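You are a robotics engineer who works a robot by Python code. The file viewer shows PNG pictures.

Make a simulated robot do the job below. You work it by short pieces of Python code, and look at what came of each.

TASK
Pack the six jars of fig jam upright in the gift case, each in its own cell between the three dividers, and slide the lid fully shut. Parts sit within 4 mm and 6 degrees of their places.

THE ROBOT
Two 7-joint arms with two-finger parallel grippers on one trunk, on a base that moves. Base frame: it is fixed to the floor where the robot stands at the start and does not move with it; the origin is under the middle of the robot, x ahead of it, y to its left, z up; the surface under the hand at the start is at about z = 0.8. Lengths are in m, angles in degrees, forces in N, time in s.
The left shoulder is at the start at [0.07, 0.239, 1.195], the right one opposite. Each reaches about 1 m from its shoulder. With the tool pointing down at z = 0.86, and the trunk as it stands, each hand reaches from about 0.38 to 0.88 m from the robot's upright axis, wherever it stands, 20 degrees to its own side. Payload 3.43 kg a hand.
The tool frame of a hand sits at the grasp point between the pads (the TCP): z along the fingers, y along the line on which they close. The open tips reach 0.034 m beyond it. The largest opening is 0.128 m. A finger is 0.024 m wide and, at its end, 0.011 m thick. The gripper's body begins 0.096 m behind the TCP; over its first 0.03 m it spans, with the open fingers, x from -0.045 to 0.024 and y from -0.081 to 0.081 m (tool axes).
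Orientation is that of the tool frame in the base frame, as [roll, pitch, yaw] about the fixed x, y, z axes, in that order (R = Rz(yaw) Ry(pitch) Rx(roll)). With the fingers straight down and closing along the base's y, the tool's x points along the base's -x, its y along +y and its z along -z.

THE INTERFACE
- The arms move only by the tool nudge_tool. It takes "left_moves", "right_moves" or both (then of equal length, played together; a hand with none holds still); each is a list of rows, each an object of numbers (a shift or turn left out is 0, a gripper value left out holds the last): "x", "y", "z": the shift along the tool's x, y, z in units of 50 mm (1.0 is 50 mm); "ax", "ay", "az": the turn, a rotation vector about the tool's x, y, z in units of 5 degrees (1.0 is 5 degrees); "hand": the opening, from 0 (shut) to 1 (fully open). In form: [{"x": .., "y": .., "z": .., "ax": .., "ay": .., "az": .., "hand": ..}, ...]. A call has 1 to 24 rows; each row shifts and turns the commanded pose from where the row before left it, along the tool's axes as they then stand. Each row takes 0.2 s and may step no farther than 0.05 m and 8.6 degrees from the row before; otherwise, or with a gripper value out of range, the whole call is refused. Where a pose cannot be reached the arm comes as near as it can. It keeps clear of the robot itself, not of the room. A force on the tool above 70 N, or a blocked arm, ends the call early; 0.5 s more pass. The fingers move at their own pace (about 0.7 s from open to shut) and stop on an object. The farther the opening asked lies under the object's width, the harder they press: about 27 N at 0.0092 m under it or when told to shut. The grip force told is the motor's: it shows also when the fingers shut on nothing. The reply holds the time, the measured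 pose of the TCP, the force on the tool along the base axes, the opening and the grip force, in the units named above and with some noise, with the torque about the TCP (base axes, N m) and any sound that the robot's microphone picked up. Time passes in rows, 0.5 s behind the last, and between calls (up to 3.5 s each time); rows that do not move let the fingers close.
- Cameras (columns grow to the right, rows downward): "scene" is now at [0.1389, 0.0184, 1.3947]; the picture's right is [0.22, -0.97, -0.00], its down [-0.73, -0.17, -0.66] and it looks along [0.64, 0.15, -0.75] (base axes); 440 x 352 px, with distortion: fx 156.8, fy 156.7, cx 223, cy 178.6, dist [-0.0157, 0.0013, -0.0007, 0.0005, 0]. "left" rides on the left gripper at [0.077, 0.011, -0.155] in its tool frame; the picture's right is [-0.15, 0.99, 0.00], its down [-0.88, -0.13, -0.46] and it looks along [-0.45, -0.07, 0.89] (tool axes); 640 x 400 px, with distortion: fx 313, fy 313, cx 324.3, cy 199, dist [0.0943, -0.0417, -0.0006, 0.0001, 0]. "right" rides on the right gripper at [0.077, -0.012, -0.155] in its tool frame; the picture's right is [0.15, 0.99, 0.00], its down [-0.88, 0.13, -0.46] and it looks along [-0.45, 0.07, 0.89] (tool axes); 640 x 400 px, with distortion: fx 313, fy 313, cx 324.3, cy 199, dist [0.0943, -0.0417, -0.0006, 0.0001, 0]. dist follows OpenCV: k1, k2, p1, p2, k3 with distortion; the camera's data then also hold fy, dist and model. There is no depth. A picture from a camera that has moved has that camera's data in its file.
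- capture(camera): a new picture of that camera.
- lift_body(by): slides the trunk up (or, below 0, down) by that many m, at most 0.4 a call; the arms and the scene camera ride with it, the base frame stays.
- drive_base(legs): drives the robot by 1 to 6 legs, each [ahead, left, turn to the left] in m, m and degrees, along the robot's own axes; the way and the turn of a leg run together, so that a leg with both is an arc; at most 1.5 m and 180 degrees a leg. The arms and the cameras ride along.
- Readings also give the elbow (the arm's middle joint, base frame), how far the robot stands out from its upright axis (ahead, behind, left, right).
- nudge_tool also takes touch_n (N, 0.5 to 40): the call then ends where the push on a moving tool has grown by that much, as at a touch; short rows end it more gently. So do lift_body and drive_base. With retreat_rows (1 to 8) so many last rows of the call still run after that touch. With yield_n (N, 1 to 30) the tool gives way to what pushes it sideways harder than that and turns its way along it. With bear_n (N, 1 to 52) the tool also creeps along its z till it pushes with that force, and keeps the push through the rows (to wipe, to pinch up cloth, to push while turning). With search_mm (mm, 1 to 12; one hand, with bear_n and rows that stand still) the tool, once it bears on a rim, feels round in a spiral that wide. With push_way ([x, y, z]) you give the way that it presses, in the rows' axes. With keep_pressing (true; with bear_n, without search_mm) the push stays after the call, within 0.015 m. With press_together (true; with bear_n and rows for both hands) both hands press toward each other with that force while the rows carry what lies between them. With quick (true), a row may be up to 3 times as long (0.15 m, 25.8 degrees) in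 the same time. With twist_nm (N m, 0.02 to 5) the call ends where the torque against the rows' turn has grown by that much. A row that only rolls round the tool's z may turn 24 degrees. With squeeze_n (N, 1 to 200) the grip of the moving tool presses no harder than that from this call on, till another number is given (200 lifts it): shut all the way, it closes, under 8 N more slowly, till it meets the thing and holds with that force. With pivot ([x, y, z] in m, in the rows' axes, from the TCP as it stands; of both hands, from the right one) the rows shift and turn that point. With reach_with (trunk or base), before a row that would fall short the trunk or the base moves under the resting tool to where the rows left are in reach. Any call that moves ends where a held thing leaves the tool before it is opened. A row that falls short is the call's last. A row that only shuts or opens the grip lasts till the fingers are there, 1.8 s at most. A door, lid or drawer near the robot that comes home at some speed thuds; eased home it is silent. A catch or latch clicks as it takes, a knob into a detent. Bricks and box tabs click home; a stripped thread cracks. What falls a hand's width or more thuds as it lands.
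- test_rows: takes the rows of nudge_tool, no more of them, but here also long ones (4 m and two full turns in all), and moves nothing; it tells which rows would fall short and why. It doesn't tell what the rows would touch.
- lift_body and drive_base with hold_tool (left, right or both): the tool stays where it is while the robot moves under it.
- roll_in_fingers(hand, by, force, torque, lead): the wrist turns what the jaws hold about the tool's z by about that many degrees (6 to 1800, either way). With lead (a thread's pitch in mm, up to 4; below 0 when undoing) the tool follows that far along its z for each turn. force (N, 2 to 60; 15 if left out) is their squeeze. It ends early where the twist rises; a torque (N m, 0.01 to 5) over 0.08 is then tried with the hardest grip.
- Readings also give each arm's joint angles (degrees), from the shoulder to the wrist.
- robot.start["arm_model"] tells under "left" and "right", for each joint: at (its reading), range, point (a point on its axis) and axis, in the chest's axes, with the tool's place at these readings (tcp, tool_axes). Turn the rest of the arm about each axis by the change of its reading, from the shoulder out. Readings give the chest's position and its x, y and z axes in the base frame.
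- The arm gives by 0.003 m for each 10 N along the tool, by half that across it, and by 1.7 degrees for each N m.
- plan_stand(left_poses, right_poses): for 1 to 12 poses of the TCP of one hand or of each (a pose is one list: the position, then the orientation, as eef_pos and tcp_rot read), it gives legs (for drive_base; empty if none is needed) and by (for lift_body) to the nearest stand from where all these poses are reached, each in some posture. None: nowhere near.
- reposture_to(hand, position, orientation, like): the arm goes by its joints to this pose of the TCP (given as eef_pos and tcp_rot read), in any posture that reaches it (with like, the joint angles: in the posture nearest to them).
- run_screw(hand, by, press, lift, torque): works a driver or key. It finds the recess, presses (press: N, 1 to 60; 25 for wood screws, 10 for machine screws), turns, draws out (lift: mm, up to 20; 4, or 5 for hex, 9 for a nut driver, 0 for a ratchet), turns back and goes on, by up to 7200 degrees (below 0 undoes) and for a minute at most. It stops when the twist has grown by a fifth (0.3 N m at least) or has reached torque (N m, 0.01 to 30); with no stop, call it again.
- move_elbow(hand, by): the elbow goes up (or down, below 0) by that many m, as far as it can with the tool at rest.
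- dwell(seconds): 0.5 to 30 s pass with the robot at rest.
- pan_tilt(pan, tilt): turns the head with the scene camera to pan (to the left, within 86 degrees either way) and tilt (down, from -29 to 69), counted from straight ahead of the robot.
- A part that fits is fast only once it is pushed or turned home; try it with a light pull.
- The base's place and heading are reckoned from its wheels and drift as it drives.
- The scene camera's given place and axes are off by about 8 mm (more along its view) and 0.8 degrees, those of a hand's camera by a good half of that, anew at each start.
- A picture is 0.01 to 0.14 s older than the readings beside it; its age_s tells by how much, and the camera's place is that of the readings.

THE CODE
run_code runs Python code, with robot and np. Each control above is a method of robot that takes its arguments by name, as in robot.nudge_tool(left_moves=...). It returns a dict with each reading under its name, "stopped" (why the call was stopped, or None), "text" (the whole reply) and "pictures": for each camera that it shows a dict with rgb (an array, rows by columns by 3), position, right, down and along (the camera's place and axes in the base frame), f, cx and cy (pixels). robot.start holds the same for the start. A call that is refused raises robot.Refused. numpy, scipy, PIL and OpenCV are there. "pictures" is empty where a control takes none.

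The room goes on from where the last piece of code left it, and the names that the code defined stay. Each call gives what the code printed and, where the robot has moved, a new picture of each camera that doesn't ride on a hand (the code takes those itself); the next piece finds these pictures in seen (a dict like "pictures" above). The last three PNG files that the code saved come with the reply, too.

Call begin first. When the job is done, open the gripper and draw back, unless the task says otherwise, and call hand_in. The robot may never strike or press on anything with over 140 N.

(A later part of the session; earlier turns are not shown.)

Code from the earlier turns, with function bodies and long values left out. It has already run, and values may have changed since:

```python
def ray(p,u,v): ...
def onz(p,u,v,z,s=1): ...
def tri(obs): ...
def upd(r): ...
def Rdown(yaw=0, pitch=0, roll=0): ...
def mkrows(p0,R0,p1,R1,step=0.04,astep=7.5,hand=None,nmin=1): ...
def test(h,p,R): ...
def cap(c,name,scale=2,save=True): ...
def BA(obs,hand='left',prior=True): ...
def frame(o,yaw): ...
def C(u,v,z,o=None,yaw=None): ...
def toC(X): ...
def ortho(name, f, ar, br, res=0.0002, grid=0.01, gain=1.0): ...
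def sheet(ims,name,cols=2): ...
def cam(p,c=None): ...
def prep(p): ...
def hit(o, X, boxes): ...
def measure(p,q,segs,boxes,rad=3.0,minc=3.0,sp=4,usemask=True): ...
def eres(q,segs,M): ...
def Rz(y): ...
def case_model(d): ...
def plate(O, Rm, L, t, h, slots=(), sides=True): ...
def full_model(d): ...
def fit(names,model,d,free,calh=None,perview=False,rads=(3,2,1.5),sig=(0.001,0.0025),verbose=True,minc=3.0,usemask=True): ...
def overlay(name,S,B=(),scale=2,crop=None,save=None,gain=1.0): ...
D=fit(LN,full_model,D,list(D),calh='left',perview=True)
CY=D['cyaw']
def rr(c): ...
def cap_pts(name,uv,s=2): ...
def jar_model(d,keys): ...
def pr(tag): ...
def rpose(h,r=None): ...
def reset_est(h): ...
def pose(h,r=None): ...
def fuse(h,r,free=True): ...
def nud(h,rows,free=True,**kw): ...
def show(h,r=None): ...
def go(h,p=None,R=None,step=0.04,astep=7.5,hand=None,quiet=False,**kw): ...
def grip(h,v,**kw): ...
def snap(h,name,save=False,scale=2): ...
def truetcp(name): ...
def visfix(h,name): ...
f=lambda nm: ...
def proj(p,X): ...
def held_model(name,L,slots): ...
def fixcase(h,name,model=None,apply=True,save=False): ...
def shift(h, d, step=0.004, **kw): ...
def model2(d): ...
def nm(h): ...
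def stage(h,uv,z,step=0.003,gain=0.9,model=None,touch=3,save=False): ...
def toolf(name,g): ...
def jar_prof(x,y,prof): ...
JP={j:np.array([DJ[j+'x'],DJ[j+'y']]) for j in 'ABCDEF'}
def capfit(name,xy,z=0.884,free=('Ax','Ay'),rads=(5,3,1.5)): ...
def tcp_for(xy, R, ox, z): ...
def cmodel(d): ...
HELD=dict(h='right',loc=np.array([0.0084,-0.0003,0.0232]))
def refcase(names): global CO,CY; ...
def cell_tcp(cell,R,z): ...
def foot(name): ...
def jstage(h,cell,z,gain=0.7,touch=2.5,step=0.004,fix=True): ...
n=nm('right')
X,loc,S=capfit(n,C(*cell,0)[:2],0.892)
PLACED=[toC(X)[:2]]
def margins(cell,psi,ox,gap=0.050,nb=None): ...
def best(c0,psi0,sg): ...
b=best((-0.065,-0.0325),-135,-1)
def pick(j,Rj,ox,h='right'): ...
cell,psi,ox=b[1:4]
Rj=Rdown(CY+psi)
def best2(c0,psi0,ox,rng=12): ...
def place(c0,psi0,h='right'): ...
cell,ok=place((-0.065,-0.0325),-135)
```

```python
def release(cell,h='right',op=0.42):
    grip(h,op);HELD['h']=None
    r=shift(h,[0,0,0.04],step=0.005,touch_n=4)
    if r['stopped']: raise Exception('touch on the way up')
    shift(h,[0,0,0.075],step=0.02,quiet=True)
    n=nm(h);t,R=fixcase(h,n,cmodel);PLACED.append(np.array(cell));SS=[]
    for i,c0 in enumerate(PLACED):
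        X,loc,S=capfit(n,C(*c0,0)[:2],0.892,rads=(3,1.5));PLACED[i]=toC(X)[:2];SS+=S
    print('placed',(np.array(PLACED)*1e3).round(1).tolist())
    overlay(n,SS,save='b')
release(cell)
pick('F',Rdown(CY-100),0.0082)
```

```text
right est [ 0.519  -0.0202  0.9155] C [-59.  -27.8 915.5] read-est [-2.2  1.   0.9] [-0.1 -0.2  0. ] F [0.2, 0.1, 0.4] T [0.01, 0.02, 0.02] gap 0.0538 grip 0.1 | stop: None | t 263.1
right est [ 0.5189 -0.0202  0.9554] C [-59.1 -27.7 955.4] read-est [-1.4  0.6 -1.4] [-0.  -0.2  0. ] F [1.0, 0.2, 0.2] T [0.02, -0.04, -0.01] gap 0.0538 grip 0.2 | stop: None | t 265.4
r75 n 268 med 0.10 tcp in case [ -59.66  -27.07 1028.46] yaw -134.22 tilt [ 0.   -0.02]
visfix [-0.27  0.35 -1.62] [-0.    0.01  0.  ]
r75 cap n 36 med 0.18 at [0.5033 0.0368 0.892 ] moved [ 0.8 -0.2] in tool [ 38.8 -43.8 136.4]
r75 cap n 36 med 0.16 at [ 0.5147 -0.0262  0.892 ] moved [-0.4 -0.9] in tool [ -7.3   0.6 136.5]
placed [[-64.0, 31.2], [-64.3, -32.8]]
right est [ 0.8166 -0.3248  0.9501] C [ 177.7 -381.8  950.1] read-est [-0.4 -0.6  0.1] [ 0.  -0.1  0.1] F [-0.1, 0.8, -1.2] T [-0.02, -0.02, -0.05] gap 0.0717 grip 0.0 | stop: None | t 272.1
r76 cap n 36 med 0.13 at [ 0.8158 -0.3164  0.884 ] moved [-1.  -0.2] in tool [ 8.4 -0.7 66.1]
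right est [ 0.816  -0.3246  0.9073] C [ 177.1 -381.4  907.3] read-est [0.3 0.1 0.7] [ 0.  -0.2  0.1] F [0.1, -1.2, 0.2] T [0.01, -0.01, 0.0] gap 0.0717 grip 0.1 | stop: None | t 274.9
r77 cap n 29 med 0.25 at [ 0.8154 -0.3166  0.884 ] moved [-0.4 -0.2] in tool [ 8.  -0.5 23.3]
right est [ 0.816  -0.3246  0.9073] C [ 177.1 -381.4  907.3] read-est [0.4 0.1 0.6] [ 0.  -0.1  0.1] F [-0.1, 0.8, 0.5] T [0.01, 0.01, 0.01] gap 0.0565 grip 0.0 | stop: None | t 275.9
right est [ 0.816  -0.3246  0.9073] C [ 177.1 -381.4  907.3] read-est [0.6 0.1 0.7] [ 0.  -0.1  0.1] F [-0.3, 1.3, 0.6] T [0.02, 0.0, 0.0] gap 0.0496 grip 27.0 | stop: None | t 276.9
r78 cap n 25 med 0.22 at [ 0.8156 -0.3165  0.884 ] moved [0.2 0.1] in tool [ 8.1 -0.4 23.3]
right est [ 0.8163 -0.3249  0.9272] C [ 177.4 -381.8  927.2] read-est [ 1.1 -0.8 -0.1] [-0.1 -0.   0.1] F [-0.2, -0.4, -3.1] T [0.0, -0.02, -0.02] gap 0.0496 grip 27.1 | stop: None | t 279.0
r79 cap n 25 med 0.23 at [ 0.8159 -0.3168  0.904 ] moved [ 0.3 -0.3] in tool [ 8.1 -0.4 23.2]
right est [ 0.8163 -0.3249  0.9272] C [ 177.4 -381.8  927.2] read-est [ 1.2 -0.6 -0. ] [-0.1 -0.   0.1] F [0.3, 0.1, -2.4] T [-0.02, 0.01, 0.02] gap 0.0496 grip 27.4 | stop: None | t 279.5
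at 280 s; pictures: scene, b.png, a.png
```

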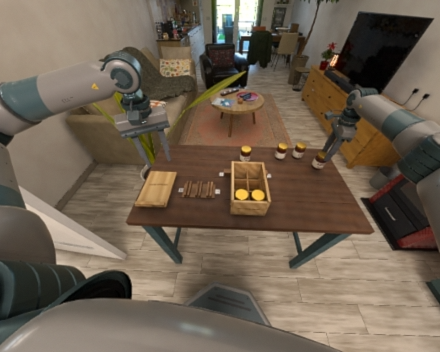

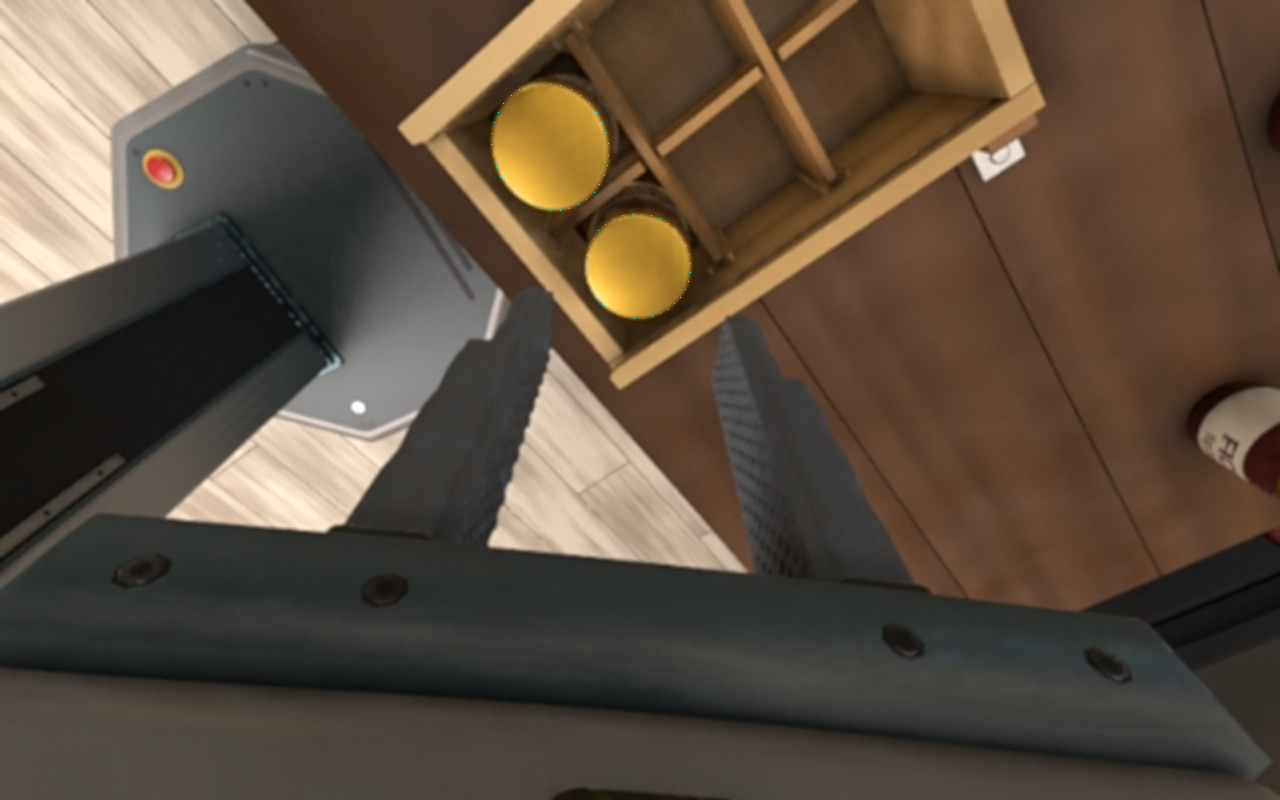

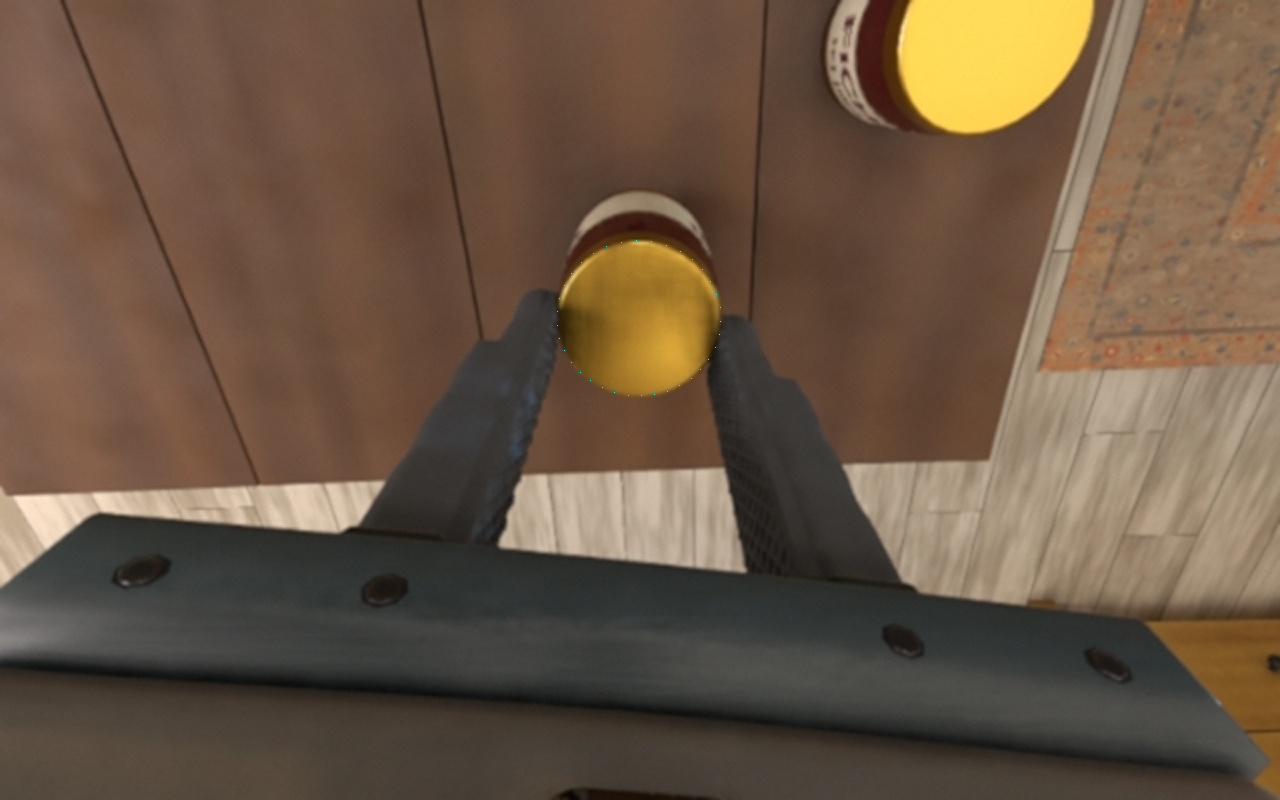

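```python
cell,ok=place((0.065,0.0325),-135)
```

```text
plan [63.75 31.25] -135 [ 3.0051 63.3184]
right est [0.6237 0.0527 1.0404] C [  57.3   24.7 1040.4] read-est [-0.5 -0.5  0.3] [ 0.2 -0.  -0.1] F [0.3, 0.0, -2.3] T [-0.02, 0.02, -0.01] gap 0.0496 grip 26.7 | stop: None | t 285.3
visfix [ 1.23  0.44 -0.66] [-0.06 -0.03  0.17]
r80 cap n 27 med 0.15 at [0.629  0.0601 1.0165] moved [-0.2  0.1] in tool [ 8.  -0.6 23.3]
r81 n 255 med 0.13 jar-cell [ 0.8 -0.3] z 1.0279 dv [ 0.8 -0.  -0.4] tilt [ 0.07 -0.01] F [0.2, 0.1, -2.4] gap 0.0496
r82 n 256 med 0.12 jar-cell [-0.6 -0.6] z 1.0197 dv [-0.6 -0.6  0.4] tilt [ 0.08 -0.05] F [-0.1, 0.2, -2.3] gap 0.0496
r83 n 266 med 0.09 jar-cell [-0.3  0. ] z 0.9874 dv [ 0.   0.3 -0.8] tilt [ 0.1  -0.04] F [0.2, -0.4, -2.9] gap 0.0496
r84 n 280 med 0.10 jar-cell [-0.2  0.2] z 0.9661 dv [0.  0.1 0.8] tilt [ 0.1  -0.04] F [-0.3, -0.5, -2.0] gap 0.0496
r85 n 279 med 0.11 jar-cell [-0.2  0.1] z 0.9467 dv [ 0.  -0.  -0.7] tilt [ 0.13 -0.01] F [-0.2, 0.5, -2.2] gap 0.0496
r86 n 255 med 0.11 jar-cell [ 0.4 -0.2] z 0.9331 dv [ 0.7 -0.1 -0.3] tilt [0.09 0.04] F [0.1, 0.4, -1.9] gap 0.0496
r87 n 248 med 0.11 jar-cell [ 0.3 -0.1] z 0.9216 dv [ 0.3 -0.1  0.3] tilt [0.08 0.07] F [-0.5, -0.2, -2.7] gap 0.0496
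r88 n 253 med 0.12 jar-cell [0.3 0.3] z 0.9148 dv [0.1 0.3 0.7] tilt [0.05 0.08] F [0.4, 0.8, 0.0] gap 0.0496
right est [0.6248 0.0537 0.9148] C [ 58.6  25.5 914.8] read-est [-3.2  0.4 -0.5] [-0.  -0.  -0.2] F [0.4, 0.8, 0.0] T [-0.07, 0.0, -0.02] gap 0.0496 grip 27.1 | stop: None | t 302.2
at 302 s; pictures: scene, a.png
```

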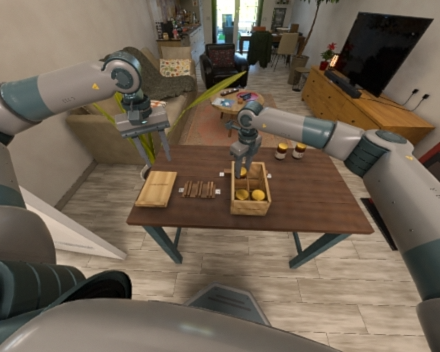

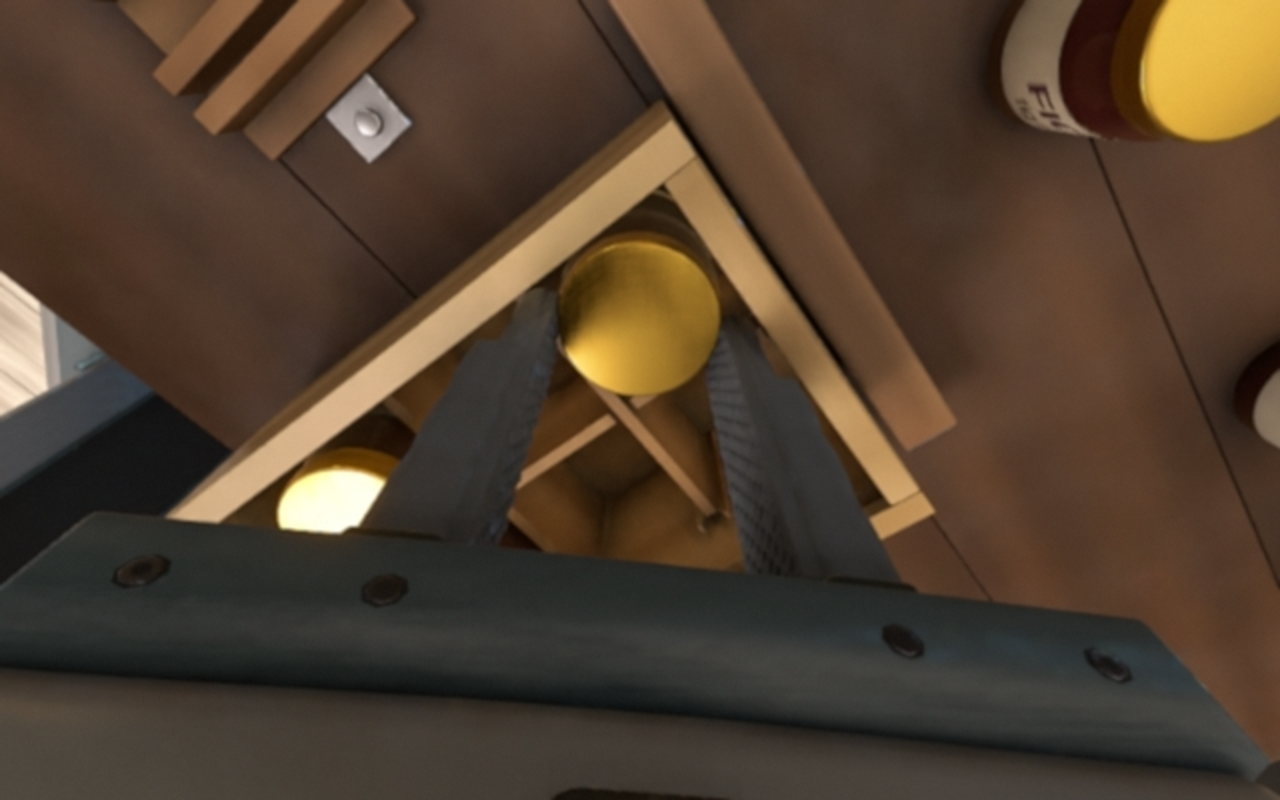

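```python
release(cell)
go('right',C(-0.06,-0.06,1.05),Rdown(CY-45))
r=upd(robot.drive_base(legs=[[0.11,0,0]]));print(r['text'])
for h in('left','right'):reset_est(h)
n1=nm('right');snap('right',n1)
S,B=case_model(D);overlay(n1,S,B,save='a')
```

```text
right est [0.6248 0.0537 0.9148] C [ 58.6  25.5 914.8] read-est [-4.1 -0.9 -0.6] [-0.   0.1 -0.2] F [-0.3, -0.2, 0.2] T [0.02, 0.01, 0.01] gap 0.0535 grip 0.0 | stop: None | t 302.9
right est [0.6246 0.0537 0.9548] C [ 58.4  25.5 954.8] read-est [-2.5 -0.4 -0.2] [ 0.1  0.1 -0.2] F [-0.3, 0.1, 0.1] T [0.03, -0.01, -0.02] gap 0.0535 grip 0.0 | stop: None | t 305.1
r89 n 261 med 0.16 tcp in case [  57.88   25.34 1028.6 ] yaw -134.79 tilt [0.09 0.04]
visfix [-0.24 -0.3  -1.05] [-0.04 -0.04  0.04]
r89 cap n 17 med 0.07 at [0.5028 0.0364 0.892 ] moved [-0.5 -0.4] in tool [-82.5 -90.9 136.4]
r89 cap n 21 med 0.07 at [ 0.5144 -0.0262  0.892 ] moved [-0.3 -0. ] in tool [-127.7  -46.1  136.4]
r89 cap n 36 med 0.19 at [0.6286 0.0612 0.892 ] moved [-0.2  0.9] in tool [  8.7  -0.8 136.6]
placed [[-64.5, 30.9], [-64.6, -32.8], [63.7, 32.1]]
right est [ 0.522  -0.0522  1.0501] C [ -62.   -59.7 1050.1] read-est [-2.7 -0.1  0.2] [ 0.  -0.1 -0. ] F [0.7, 0.1, 0.6] T [0.0, 0.0, -0.04] gap 0.0535 grip 0.0 | stop: None | t 309.8
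time_s: 311.6
left_eef_pos: [0.5949, 0.3388, 1.0515]
left_tcp_rot: [179.8, 0.2, -139.3]
left_contact_force: [0.3, -0.6, 1.2]
left_ft_torque: [0.0, 0.02, 0.01]
left_finger_gap: 0.057
left_gripper_force: 0.1
left_joint angles: [96.1, 63.8, -81.9, 123.5, -80.5, 100.0, -78.6]
left_elbow: [0.4003, 0.6107, 1.2265]
right_eef_pos: [0.6328, -0.0526, 1.049]
right_tcp_rot: [-179.9, -0.2, 145.3]
right_contact_force: [0.3, -0.1, 0.4]
right_ft_torque: [-0.02, 0.0, 0.01]
right_finger_gap: 0.0535
right_gripper_force: 0.0
right_joint angles: [94.2, 24.1, -80.9, 111.3, -82.6, 98.5, -57.3]
right_elbow: [0.5848, -0.3863, 1.2349]
trunk travel left (down, up): [-0.679, 0.261]
robot x, y, heading: [0.1112, 0.0024, 0.2]
stands out: [0.579, 0.299, 0.685, 0.451]
chest position: [0.1166, 0.0007, 1.199]
chest axes: [[1.0, -0.0004, -0.005], [0.0004, 1.0, -0.0011], [0.005, 0.0011, 1.0]]
head pan, tilt: [13.0, 48.5]
at 312 s; pictures: scene, b.png, a.png
```

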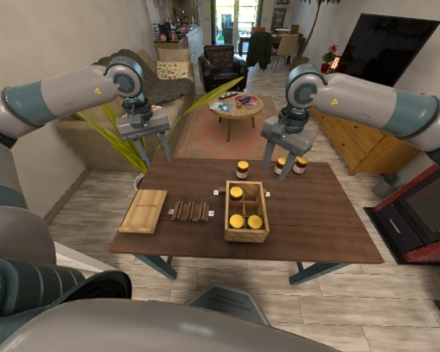

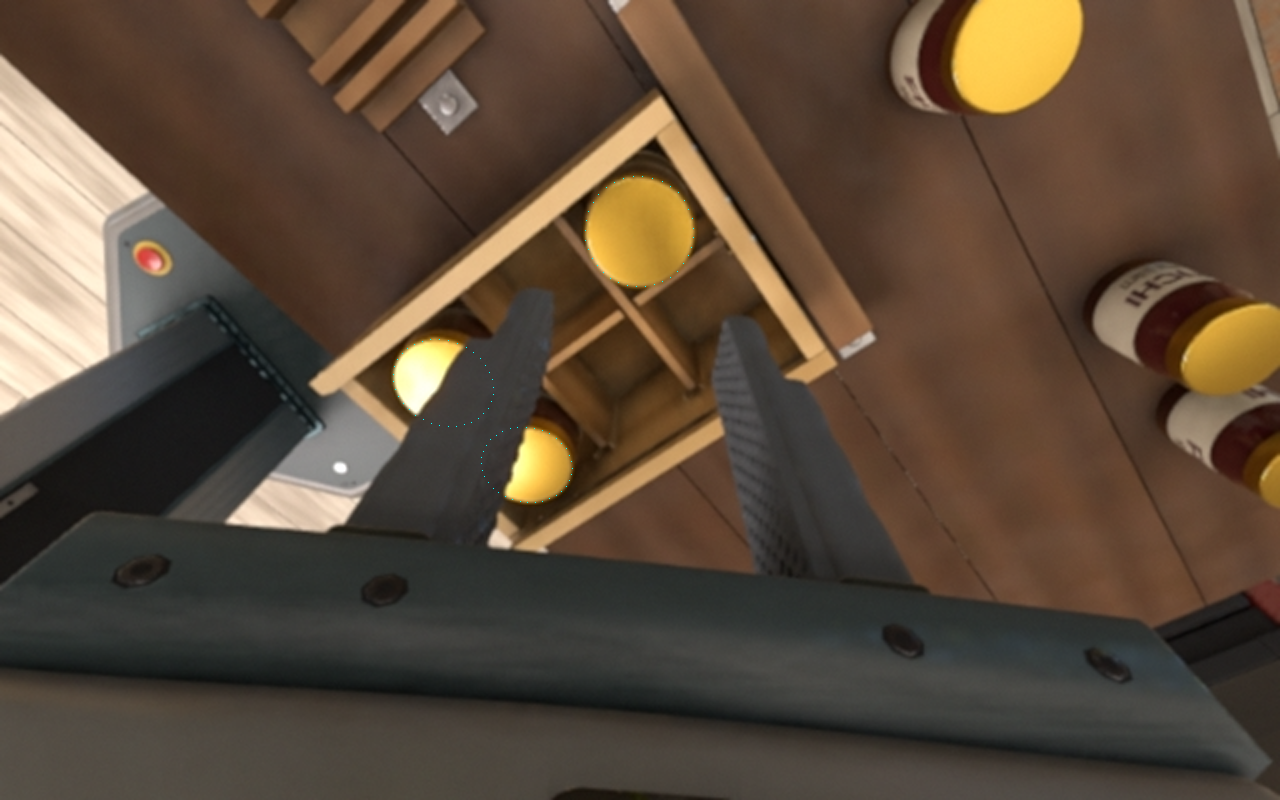

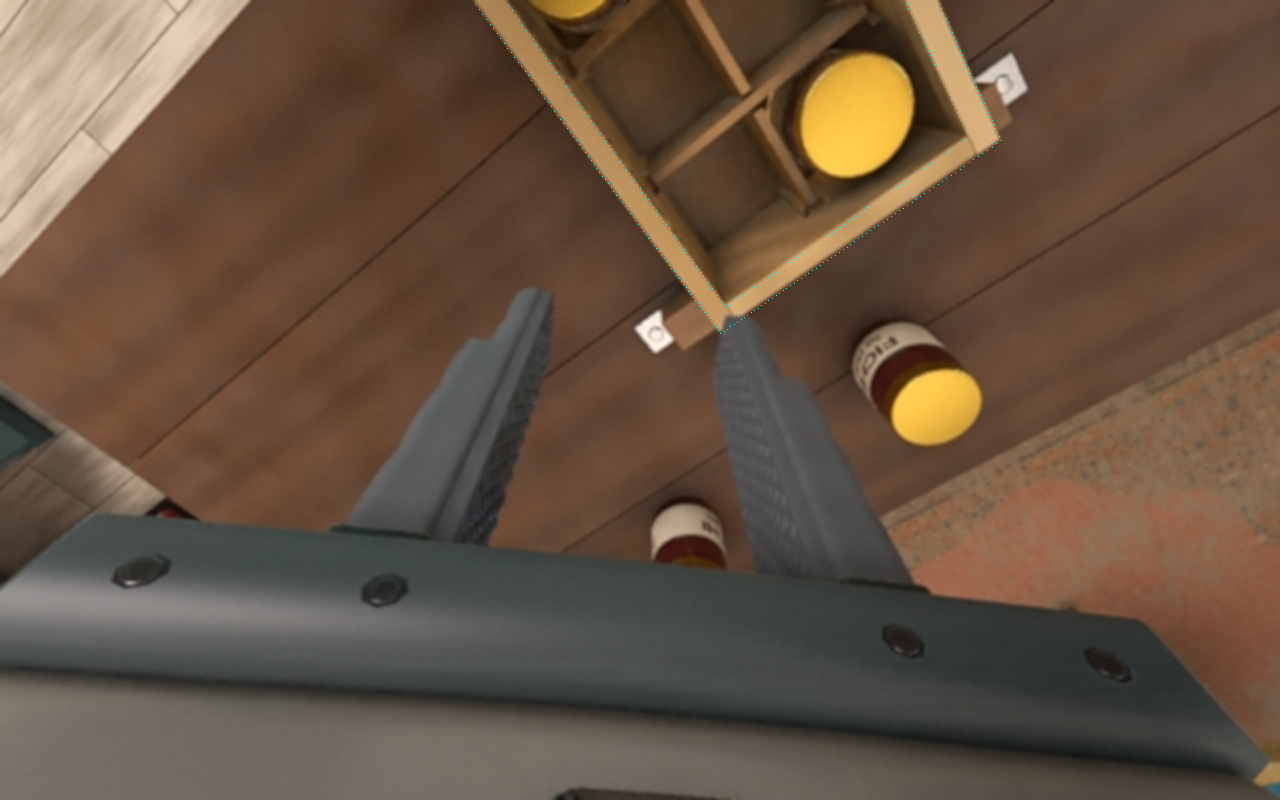

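```python
go('right',C(0.0,-0.02,1.04),Rdown(CY-45));n2=nm('right');snap('right',n2)
go('right',C(0.03,-0.02,1.03),Rdown(CY-45));n3=nm('right');snap('right',n3)
refcase([n1,n2,n3])
for j in 'BDE':
    print(j,test('right',[*JP[j],1.04],Rdown(CY-45)).replace('\n',' ')[:100],test('right',[*JP[j],0.907],Rdown(CY-45)).replace('\n',' ')[:100])
b=best((0.065,-0.0325),-45,-1);print(b)
pick('B',Rdown(CY-45),b[3])
```

```text
right est [ 0.5746 -0.0022  1.0398] C [  -1.   -20.2 1039.8] read-est [-1.1 -0.4 -0.3] [ 0.  -0.  -0.1] F [-0.4, 0.3, -0.2] T [0.01, -0.01, -0.02] gap 0.0535 grip 0.0 | stop: None | t 313.0
right est [0.6051 0.0042 1.0293] C [  30.1  -19.5 1029.3] read-est [ 0.   1.1 -1.3] [-0.   0.1  0.2] F [0.6, -0.1, -0.2] T [-0.01, 0.01, -0.04] gap 0.0535 grip 0.1 | stop: None | t 314.3
case moved -0.8 -0.5 -0.14
B every row is in reach every row is in reach
D every row is in reach every row is in reach
E every row is in reach every row is in reach
(np.float64(0.0021430592497313993), (np.float64(0.06375), np.float64(-0.03275)), -47, -0.0085, (np.float64(0.002534272481491129), np.float64(0.0027081297342101025)))
right est [0.7928 0.0632 0.9502] C [226.4   4.9 950.2] read-est [1.1 1.5 0.6] [-0.1 -0.2  0.1] F [-0.6, -0.4, 0.2] T [0.04, 0.0, 0.07] gap 0.0717 grip 0.0 | stop: None | t 317.8
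r93 cap n 28 med 0.20 at [0.7966 0.0551 0.884 ] moved [-2.7 -2.6] in tool [-7.7 -4.5 66.2]
right est [0.7896 0.06   0.9075] C [222.7   2.4 907.5] read-est [-0.   0.3  1.5] [-0.1 -0.2  0.1] F [-0.1, -0.4, -0.8] T [0.01, 0.0, -0.02] gap 0.0717 grip 0.1 | stop: None | t 320.5
r94 cap n 26 med 0.23 at [0.7978 0.0566 0.884 ] moved [1.1 1.5] in tool [-8.6  1.8 23.5]
r95 cap n 26 med 0.18 at [0.7985 0.0566 0.884 ] moved [0.7 0. ] in tool [-9.1  1.1 23.6]
r96 cap n 29 med 0.20 at [0.7984 0.0566 0.884 ] moved [-0.1  0. ] in tool [-8.4  0.4 23.4]
right est [0.7912 0.061  0.9074] C [224.4   3.1 907.4] read-est [-0.1 -0.9 -1. ] [-0.1 -0.2  0.1] F [0.0, 1.0, 0.8] T [0.01, -0.03, 0.04] gap 0.0568 grip 0.0 | stop: None | t 323.6
right est [0.7912 0.061  0.9074] C [224.4   3.1 907.4] read-est [ 0.2 -1.2 -0.8] [-0. -0. -0.] F [-0.9, 0.4, 0.7] T [-0.07, 0.01, 0.0] gap 0.0499 grip 27.0 | stop: None | t 324.4
r97 cap n 27 med 0.26 at [0.7978 0.0556 0.884 ] moved [-0.6 -1. ] in tool [-8.5 -0.8 23.4]
right est [0.7913 0.0611 0.9275] C [224.5   3.1 927.5] read-est [0.6 0.3 0.6] [ 0.1  0.  -0. ] F [0.2, 0.5, -1.9] T [0.0, 0.01, 0.01] gap 0.0499 grip 26.9 | stop: None | t 326.6
r98 cap n 27 med 0.24 at [0.7979 0.0556 0.904 ] moved [0.2 0. ] in tool [-8.5 -0.7 23.5]
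right est [0.7913 0.0611 0.9275] C [224.5   3.1 927.5] read-est [0.6 0.4 0.7] [ 0.1  0.  -0. ] F [0.0, 0.4, -3.1] T [0.0, 0.0, 0.02] gap 0.0499 grip 27.1 | stop: None | t 327.1
at 327 s; pictures: scene, a.png
```

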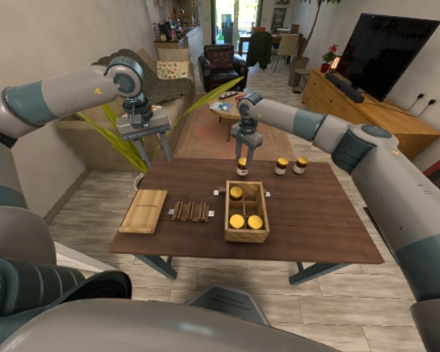

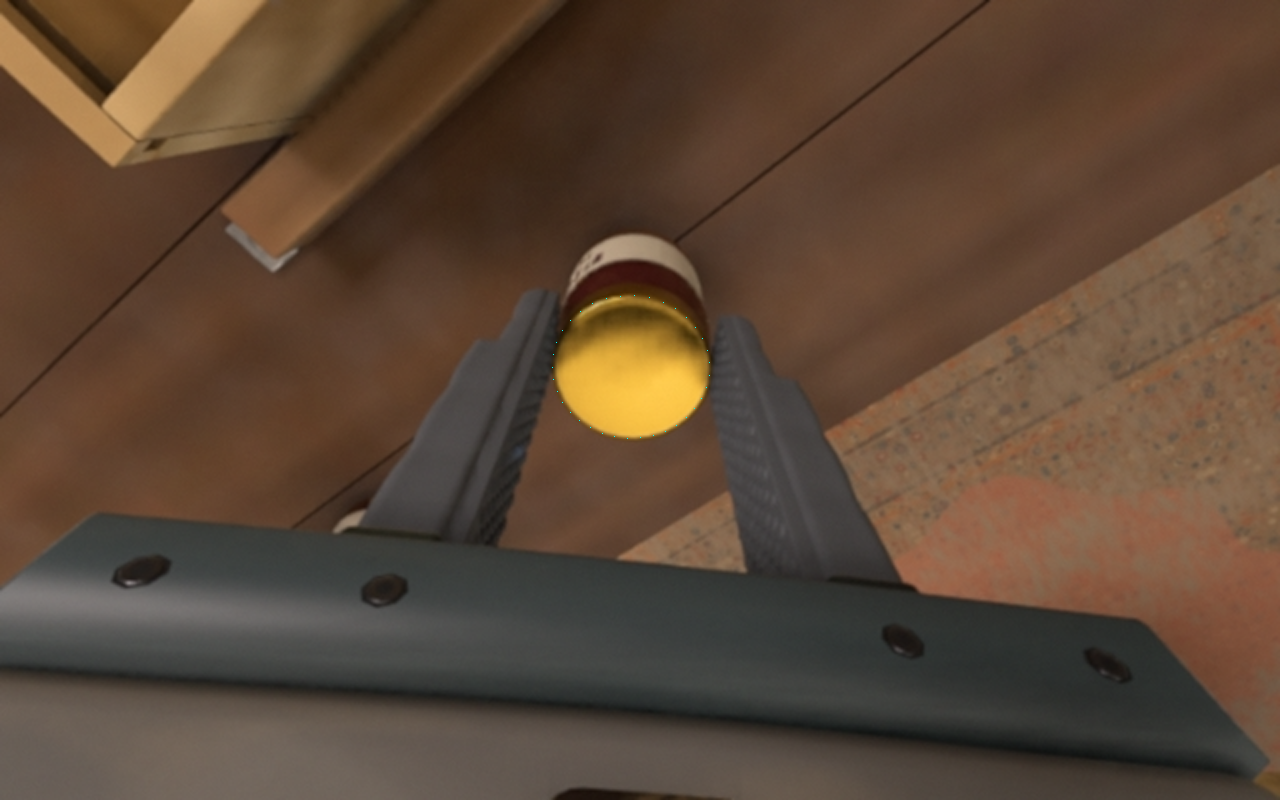

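```python
cell,ok=place((0.065,-0.0325),-45)
```

```text
plan [ 63.75 -32.5 ] -47 [2.5142 2.512 ]
right est [0.6334 0.0026 1.0401] C [  58.6  -25.8 1040.1] read-est [ 0.1 -0.1  0.3] [-0.   0.1  0.1] F [-0.3, 0.4, -2.7] T [-0.01, 0.04, 0.02] gap 0.0499 grip 27.6 | stop: None | t 330.5
visfix [ 1.   -0.01 -0.47] [ 0.02 -0.01 -0.  ]
r99 cap n 23 med 0.13 at [ 0.6407 -0.0025  1.0162] moved [0.  0.6] in tool [-8.2 -0.3 23.4]
r100 n 196 med 0.09 jar-cell [0.3 0.2] z 1.0289 dv [-0.2  0.3  0.4] tilt [-0.02  0.02] F [0.4, 0.2, -2.5] gap 0.0499
r101 n 197 med 0.08 jar-cell [-0.9 -0.3] z 1.0201 dv [-0.7 -0.6  0.6] tilt [-0.03  0.02] F [-0.3, 0.1, -2.8] gap 0.0499
r102 n 210 med 0.05 jar-cell [ 0.3 -0.8] z 0.9874 dv [ 0.8 -0.5 -0.9] tilt [-0.03  0.02] F [1.3, -0.4, -2.6] gap 0.0499
r103 n 235 med 0.06 jar-cell [ 0.4 -0.7] z 0.9648 dv [ 0.4 -0.2 -0.7] tilt [-0.04  0.02] F [-0.3, 0.2, -2.8] gap 0.0499
r104 n 283 med 0.08 jar-cell [-0.3  0.1] z 0.9470 dv [-0.5  0.3 -0.5] tilt [-0.05  0.05] F [0.1, -0.3, -2.7] gap 0.0499
r105 n 318 med 0.10 jar-cell [-0.1  0.1] z 0.9332 dv [ 0.1 -0.  -0.3] tilt [-0.07  0.08] F [0.2, -0.7, -2.7] gap 0.0499
r106 n 342 med 0.11 jar-cell [0.  0.3] z 0.9222 dv [0.1 0.1 0.7] tilt [-0.08  0.11] F [0.8, 0.3, -3.0] gap 0.0499
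r107 n 359 med 0.11 jar-cell [0.1 0.1] z 0.9146 dv [ 0.2 -0.2  0.3] tilt [-0.08  0.13] F [-0.8, 0.7, -2.7] gap 0.0499
right est [0.6335 0.0027 0.9146] C [ 58.7 -25.8 914.6] read-est [-1.   0.3  1.1] [-0.1  0.   0.1] F [-0.8, 0.7, -2.7] T [-0.01, 0.0, -0.01] gap 0.0499 grip 27.3 | stop: None | t 347.3
at 347 s; pictures: scene, a.png
```

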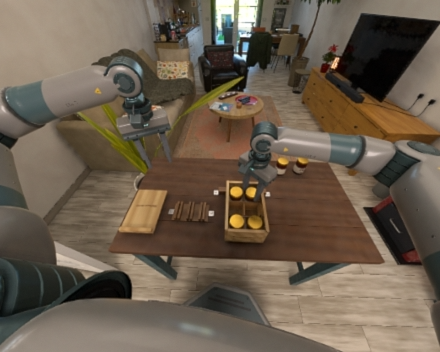

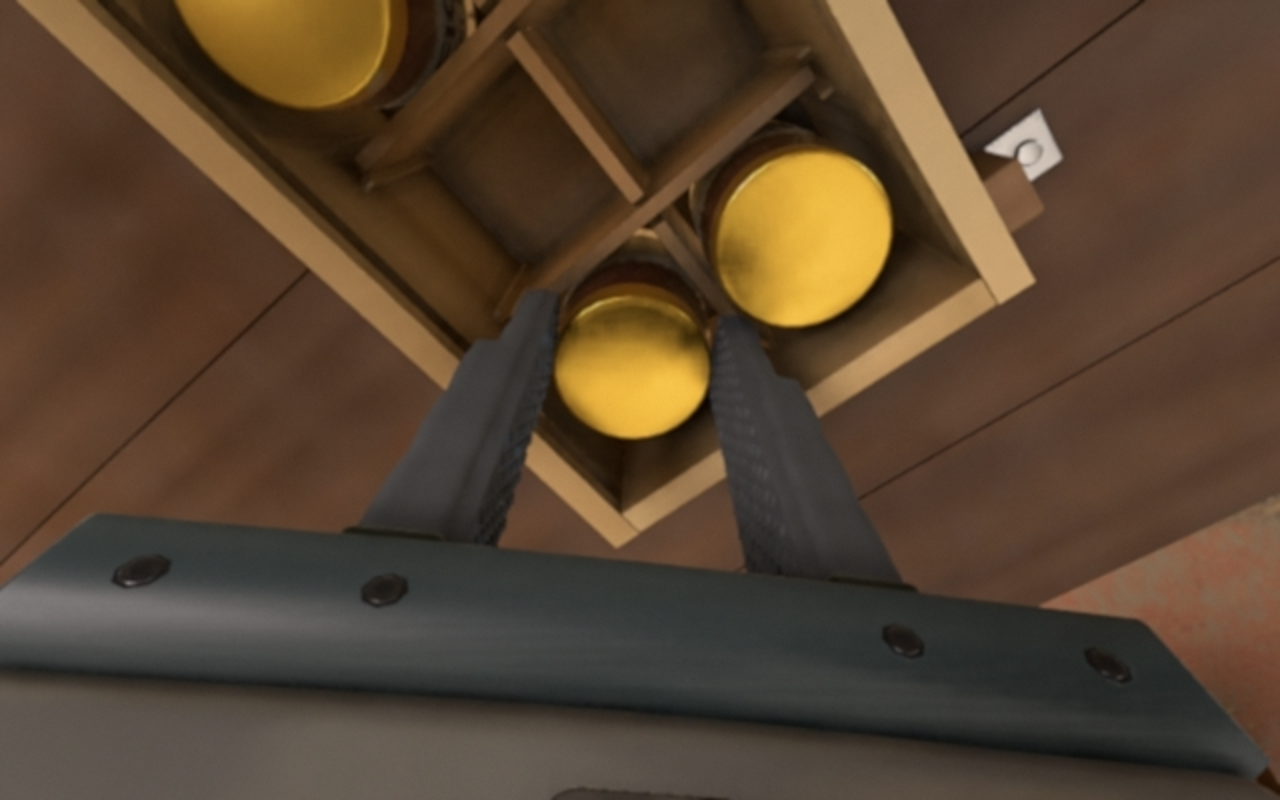

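```python
def settle(h='right'):
    for k in range(4):
        r=upd(robot.dwell(seconds=0.8));Fz=r[h+'_contact_force'][2];print('Fz',Fz)
        if Fz>-1.3: return True
        shift(h,[0,0,-0.0008],quiet=True)
    raise Exception('not seated')
settle();release(cell)
pick('D',Rdown(CY-90),0.0)
```

```text
Fz -3.1
Fz -0.8
right est [0.6335 0.0027 0.9138] C [ 58.7 -25.8 913.8] read-est [-0.7  1.2  1.3] [-0.1 -0.1  0. ] F [0.6, 0.2, -0.5] T [-0.04, -0.01, 0.0] gap 0.0541 grip 0.0 | stop: None | t 350.3
right est [0.6333 0.0026 0.9539] C [ 58.6 -25.8 953.9] read-est [-1.4 -0.2  1.1] [-0.1 -0.1  0. ] F [-0.2, 0.0, -0.4] T [0.05, 0.02, 0.04] gap 0.0541 grip 0.1 | stop: None | t 352.6
r108 n 257 med 0.08 tcp in case [  57.93  -26.05 1029.17] yaw -46.99 tilt [-0.06  0.12]
visfix [-0.25 -0.57  0.29] [-0.01 -0.02 -0.03]
numpy/_core/fromnumeric.py:3860: RuntimeWarning: Mean of empty slice.
  return _methods._mean(a, axis=axis, dtype=dtype,
numpy/_core/_methods.py:144: RuntimeWarning: invalid value encountered in scalar divide
  ret = ret.dtype.type(ret / rcount)
r108 cap n 0 med nan at [0.502  0.0361 0.892 ] moved [0. 0.] in tool [124.9 -50.8 137.4]
r108 cap n 19 med 0.16 at [ 0.5137 -0.0265  0.892 ] moved [0.2 0.1] in tool [ 78.3 -94.2 137.2]
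r108 cap n 36 med 0.16 at [0.6282 0.0602 0.892 ] moved [ 0.3 -0.3] in tool [ 38.   43.7 137.3]
r108 cap n 36 med 0.14 at [ 0.6391 -0.0022  0.892 ] moved [-0.5  0.8] in tool [ -8.    0.1 137.2]
placed [[-64.5, 30.9], [-64.4, -32.7], [63.9, 31.8], [63.4, -31.6]]
right est [ 0.8691 -0.1311  0.9496] C [ 266.2 -200.   949.6] read-est [-1.1  1.2 -0.8] [-0.3 -0.1  0.1] F [0.1, 0.3, -0.2] T [0.02, -0.01, 0.03] gap 0.0718 grip 0.1 | stop: None | t 357.7
r109 cap n 36 med 0.09 at [ 0.869  -0.1319  0.884 ] moved [-0.5 -0.2] in tool [-0.7 -0.2 65.6]
right est [ 0.8692 -0.1313  0.9072] C [ 266.3 -200.2  907.2] read-est [0.6 1.7 0.5] [-0.3 -0.1 -0. ] F [-0.2, -0.8, -0.1] T [0.04, 0.06, -0.06] gap 0.0718 grip 0.1 | stop: None | t 360.4
r110 cap n 33 med 0.26 at [ 0.8679 -0.1315  0.884 ] moved [-1.1  0.4] in tool [ 0.1 -1.3 23.2]
r111 cap n 35 med 0.24 at [ 0.869  -0.1305  0.884 ] moved [1. 1.] in tool [ 0.7  0.7 23.2]
r112 cap n 34 med 0.24 at [ 0.869  -0.1302  0.884 ] moved [0.  0.4] in tool [ 0.5  0.2 23.2]
right est [ 0.8689 -0.1305  0.9074] C [ 266.2 -199.3  907.4] read-est [ 0.5 -0.9  0.7] [-0.3 -0.  -0. ] F [-1.5, -0.4, 0.4] T [-0.03, -0.02, -0.04] gap 0.0558 grip 0.0 | stop: None | t 364.6
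right est [ 0.8689 -0.1305  0.9074] C [ 266.2 -199.3  907.4] read-est [-0.  -0.7  0.9] [-0.1 -0.4 -0. ] F [0.8, -0.1, 0.1] T [-0.05, 0.03, 0.03] gap 0.0496 grip 27.4 | stop: None | t 365.5
r113 cap n 29 med 0.24 at [ 0.8683 -0.1304  0.884 ] moved [-0.6 -0.2] in tool [ 0.2 -0.6 23.4]
right est [ 0.869  -0.1306  0.9273] C [ 266.2 -199.5  927.3] read-est [ 0.6 -0.8 -0.2] [-0.1 -0.3 -0. ] F [0.0, -0.4, -2.6] T [-0.01, 0.01, 0.02] gap 0.0496 grip 27.0 | stop: None | t 367.6
r114 cap n 27 med 0.27 at [ 0.8684 -0.1306  0.904 ] moved [ 0.1 -0.2] in tool [ 0.2 -0.7 23.3]
right est [ 0.869  -0.1306  0.9273] C [ 266.2 -199.5  927.3] read-est [ 0.7 -0.9 -0.3] [-0.1 -0.3 -0. ] F [-0.5, 0.0, -3.2] T [-0.01, 0.01, 0.02] gap 0.0496 grip 27.1 | stop: None | t 368.1
at 368 s; pictures: scene, b.png, a.png
```

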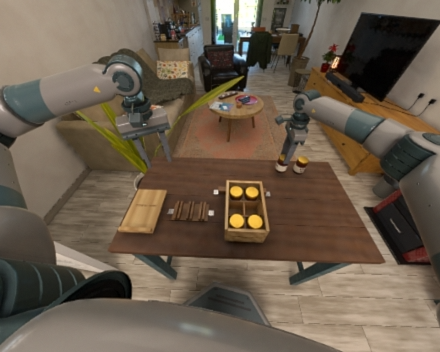

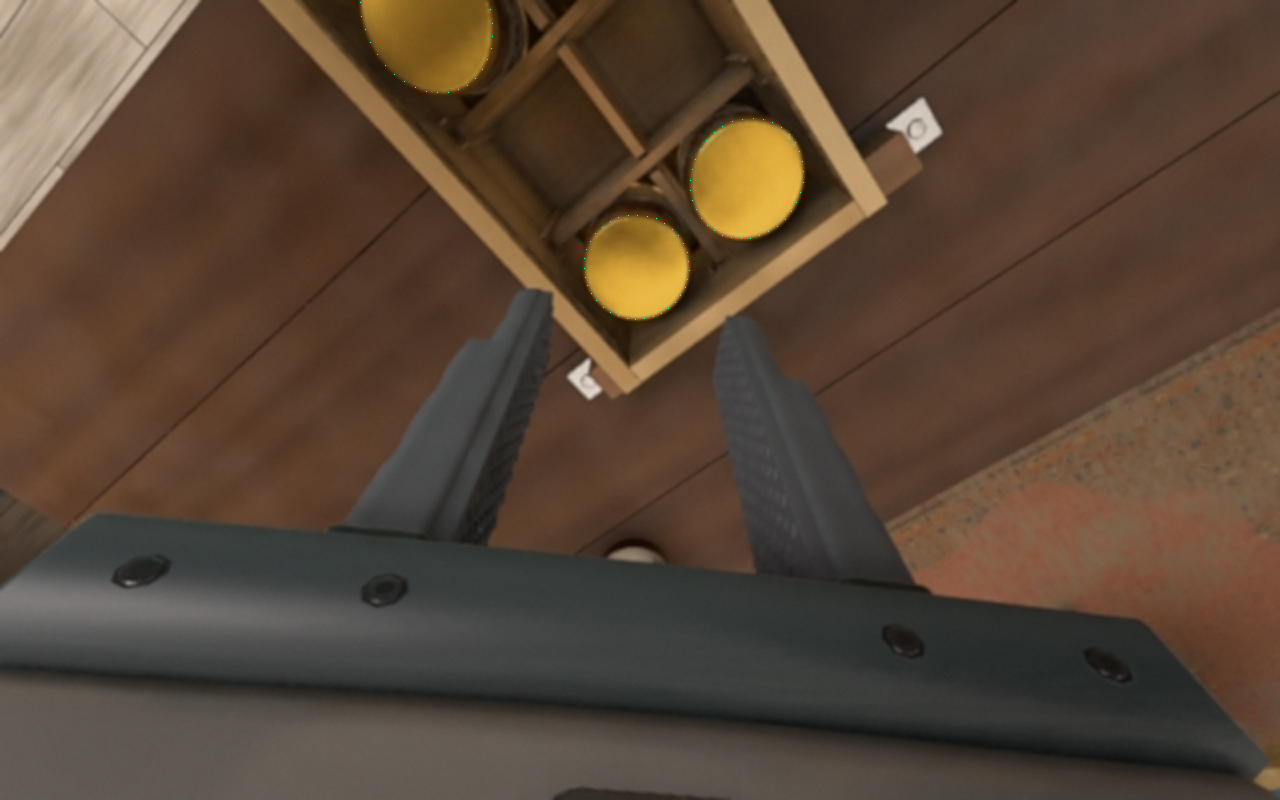

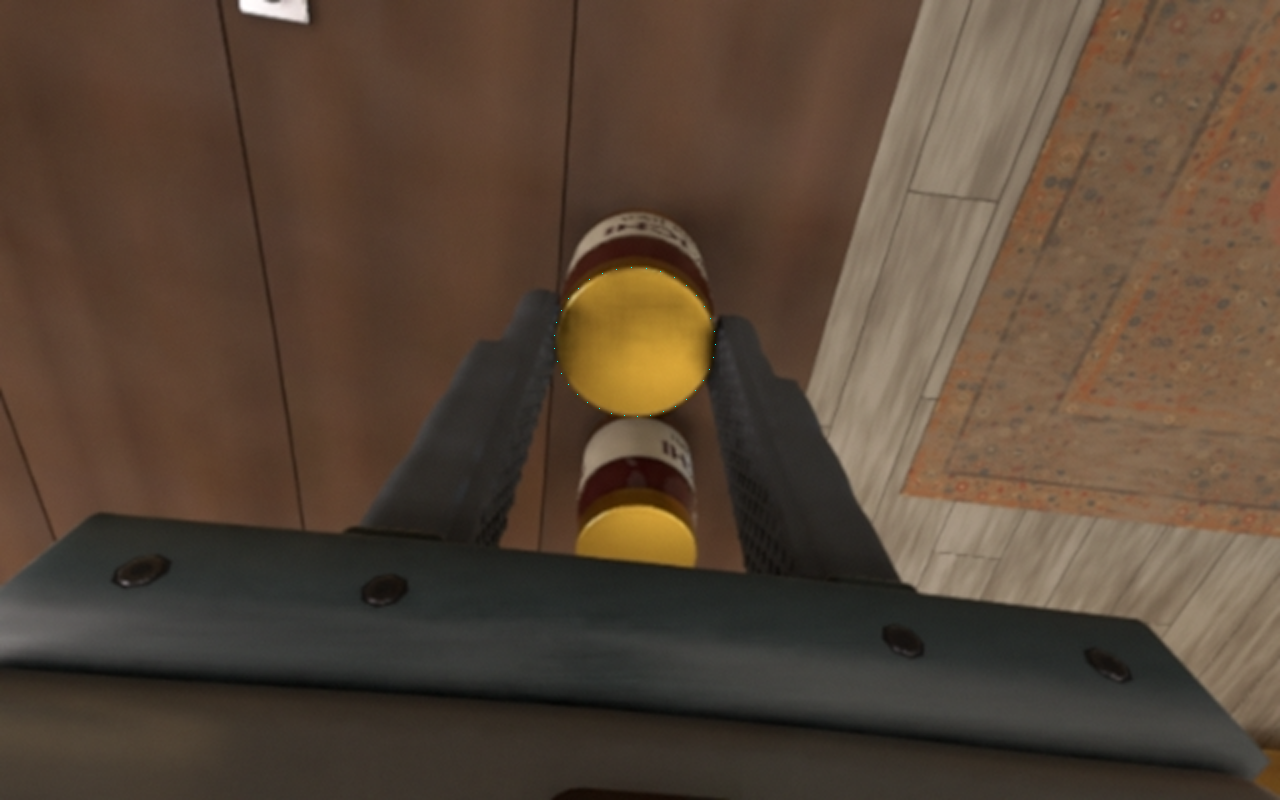

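```python
cell,ok=place((0.0,0.0325),-90)
```

```text
plan [-0.25 32.5 ] -91 [17.5812  2.6652]
right est [0.5649 0.0493 1.0407] C [  -0.3   32.6 1040.7] read-est [-0.6  0.2  0.7] [-0.1 -0.3 -0. ] F [0.2, 0.1, -2.3] T [0.01, -0.01, 0.01] gap 0.0496 grip 27.4 | stop: None | t 373.2
visfix [ 1.24 -0.59 -0.4 ] [ 0.07 -0.01 -0.11]
r115 cap n 20 med 0.40 at [0.5656 0.0489 1.017 ] moved [0.1 0.1] in tool [ 0.2 -0.5 23.4]
r116 n 289 med 0.08 jar-cell [0.5 0.1] z 1.0267 dv [ 0.3  0.3 -1.6] tilt [0.08 0.12] F [0.5, 0.3, -2.7] gap 0.0496
r117 n 296 med 0.09 jar-cell [ 0. -0.] z 1.0194 dv [-0.  -0.2  0.1] tilt [0.08 0.14] F [-0.6, -0.3, -2.3] gap 0.0496
r118 n 328 med 0.07 jar-cell [ 0.1 -0.2] z 0.9885 dv [ 0.2 -0.2  0.1] tilt [0.09 0.17] F [0.7, -0.2, -3.3] gap 0.0496
r119 n 361 med 0.09 jar-cell [ 0.6 -0.6] z 0.9654 dv [ 0.7 -0.3  0. ] tilt [0.11 0.2 ] F [0.0, -0.7, -2.7] gap 0.0496
r120 n 359 med 0.09 jar-cell [-0.9  0.4] z 0.9471 dv [-1.   0.4 -0.2] tilt [0.1  0.21] F [-0.1, -1.0, -2.6] gap 0.0496
r121 n 340 med 0.09 jar-cell [0.8 0.5] z 0.9335 dv [1.1 0.5 0.2] tilt [0.14 0.25] F [0.1, 0.6, -2.6] gap 0.0496
r122 n 357 med 0.10 jar-cell [-0.4  0.5] z 0.9221 dv [-0.6  0.1  0.6] tilt [0.14 0.26] F [0.2, 0.5, -2.7] gap 0.0496
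right est [0.565  0.0495 0.9157] C [ -0.2  32.7 915.7] read-est [-1.4 -1.   0. ] [-0.1  0.1  0.2] F [0.1, -1.0, -3.2] T [-0.03, -0.01, -0.01] gap 0.0496 grip 26.9 | stop: stopped in row 10 (right hand): the force on the tool changed by as much as was asked; the commanded pose now lies on the row's line, as far along as the tool got | t 390.1
r123 n 338 med 0.11 jar-cell [-0.5 -0.6] z 0.9159 dv [ 0.1 -1.1  0.2] tilt [0.16 0.23] F [0.0, 0.5, -2.6] gap 0.0496
right est [0.5651 0.0484 0.9159] C [ -0.3  31.6 915.9] read-est [-1.6  0.3  0. ] [-0.1 -0.   0.2] F [0.0, 0.5, -2.6] T [0.0, 0.01, 0.0] gap 0.0496 grip 27.1 | stop: None | t 390.6
at 391 s; pictures: scene, a.png
```

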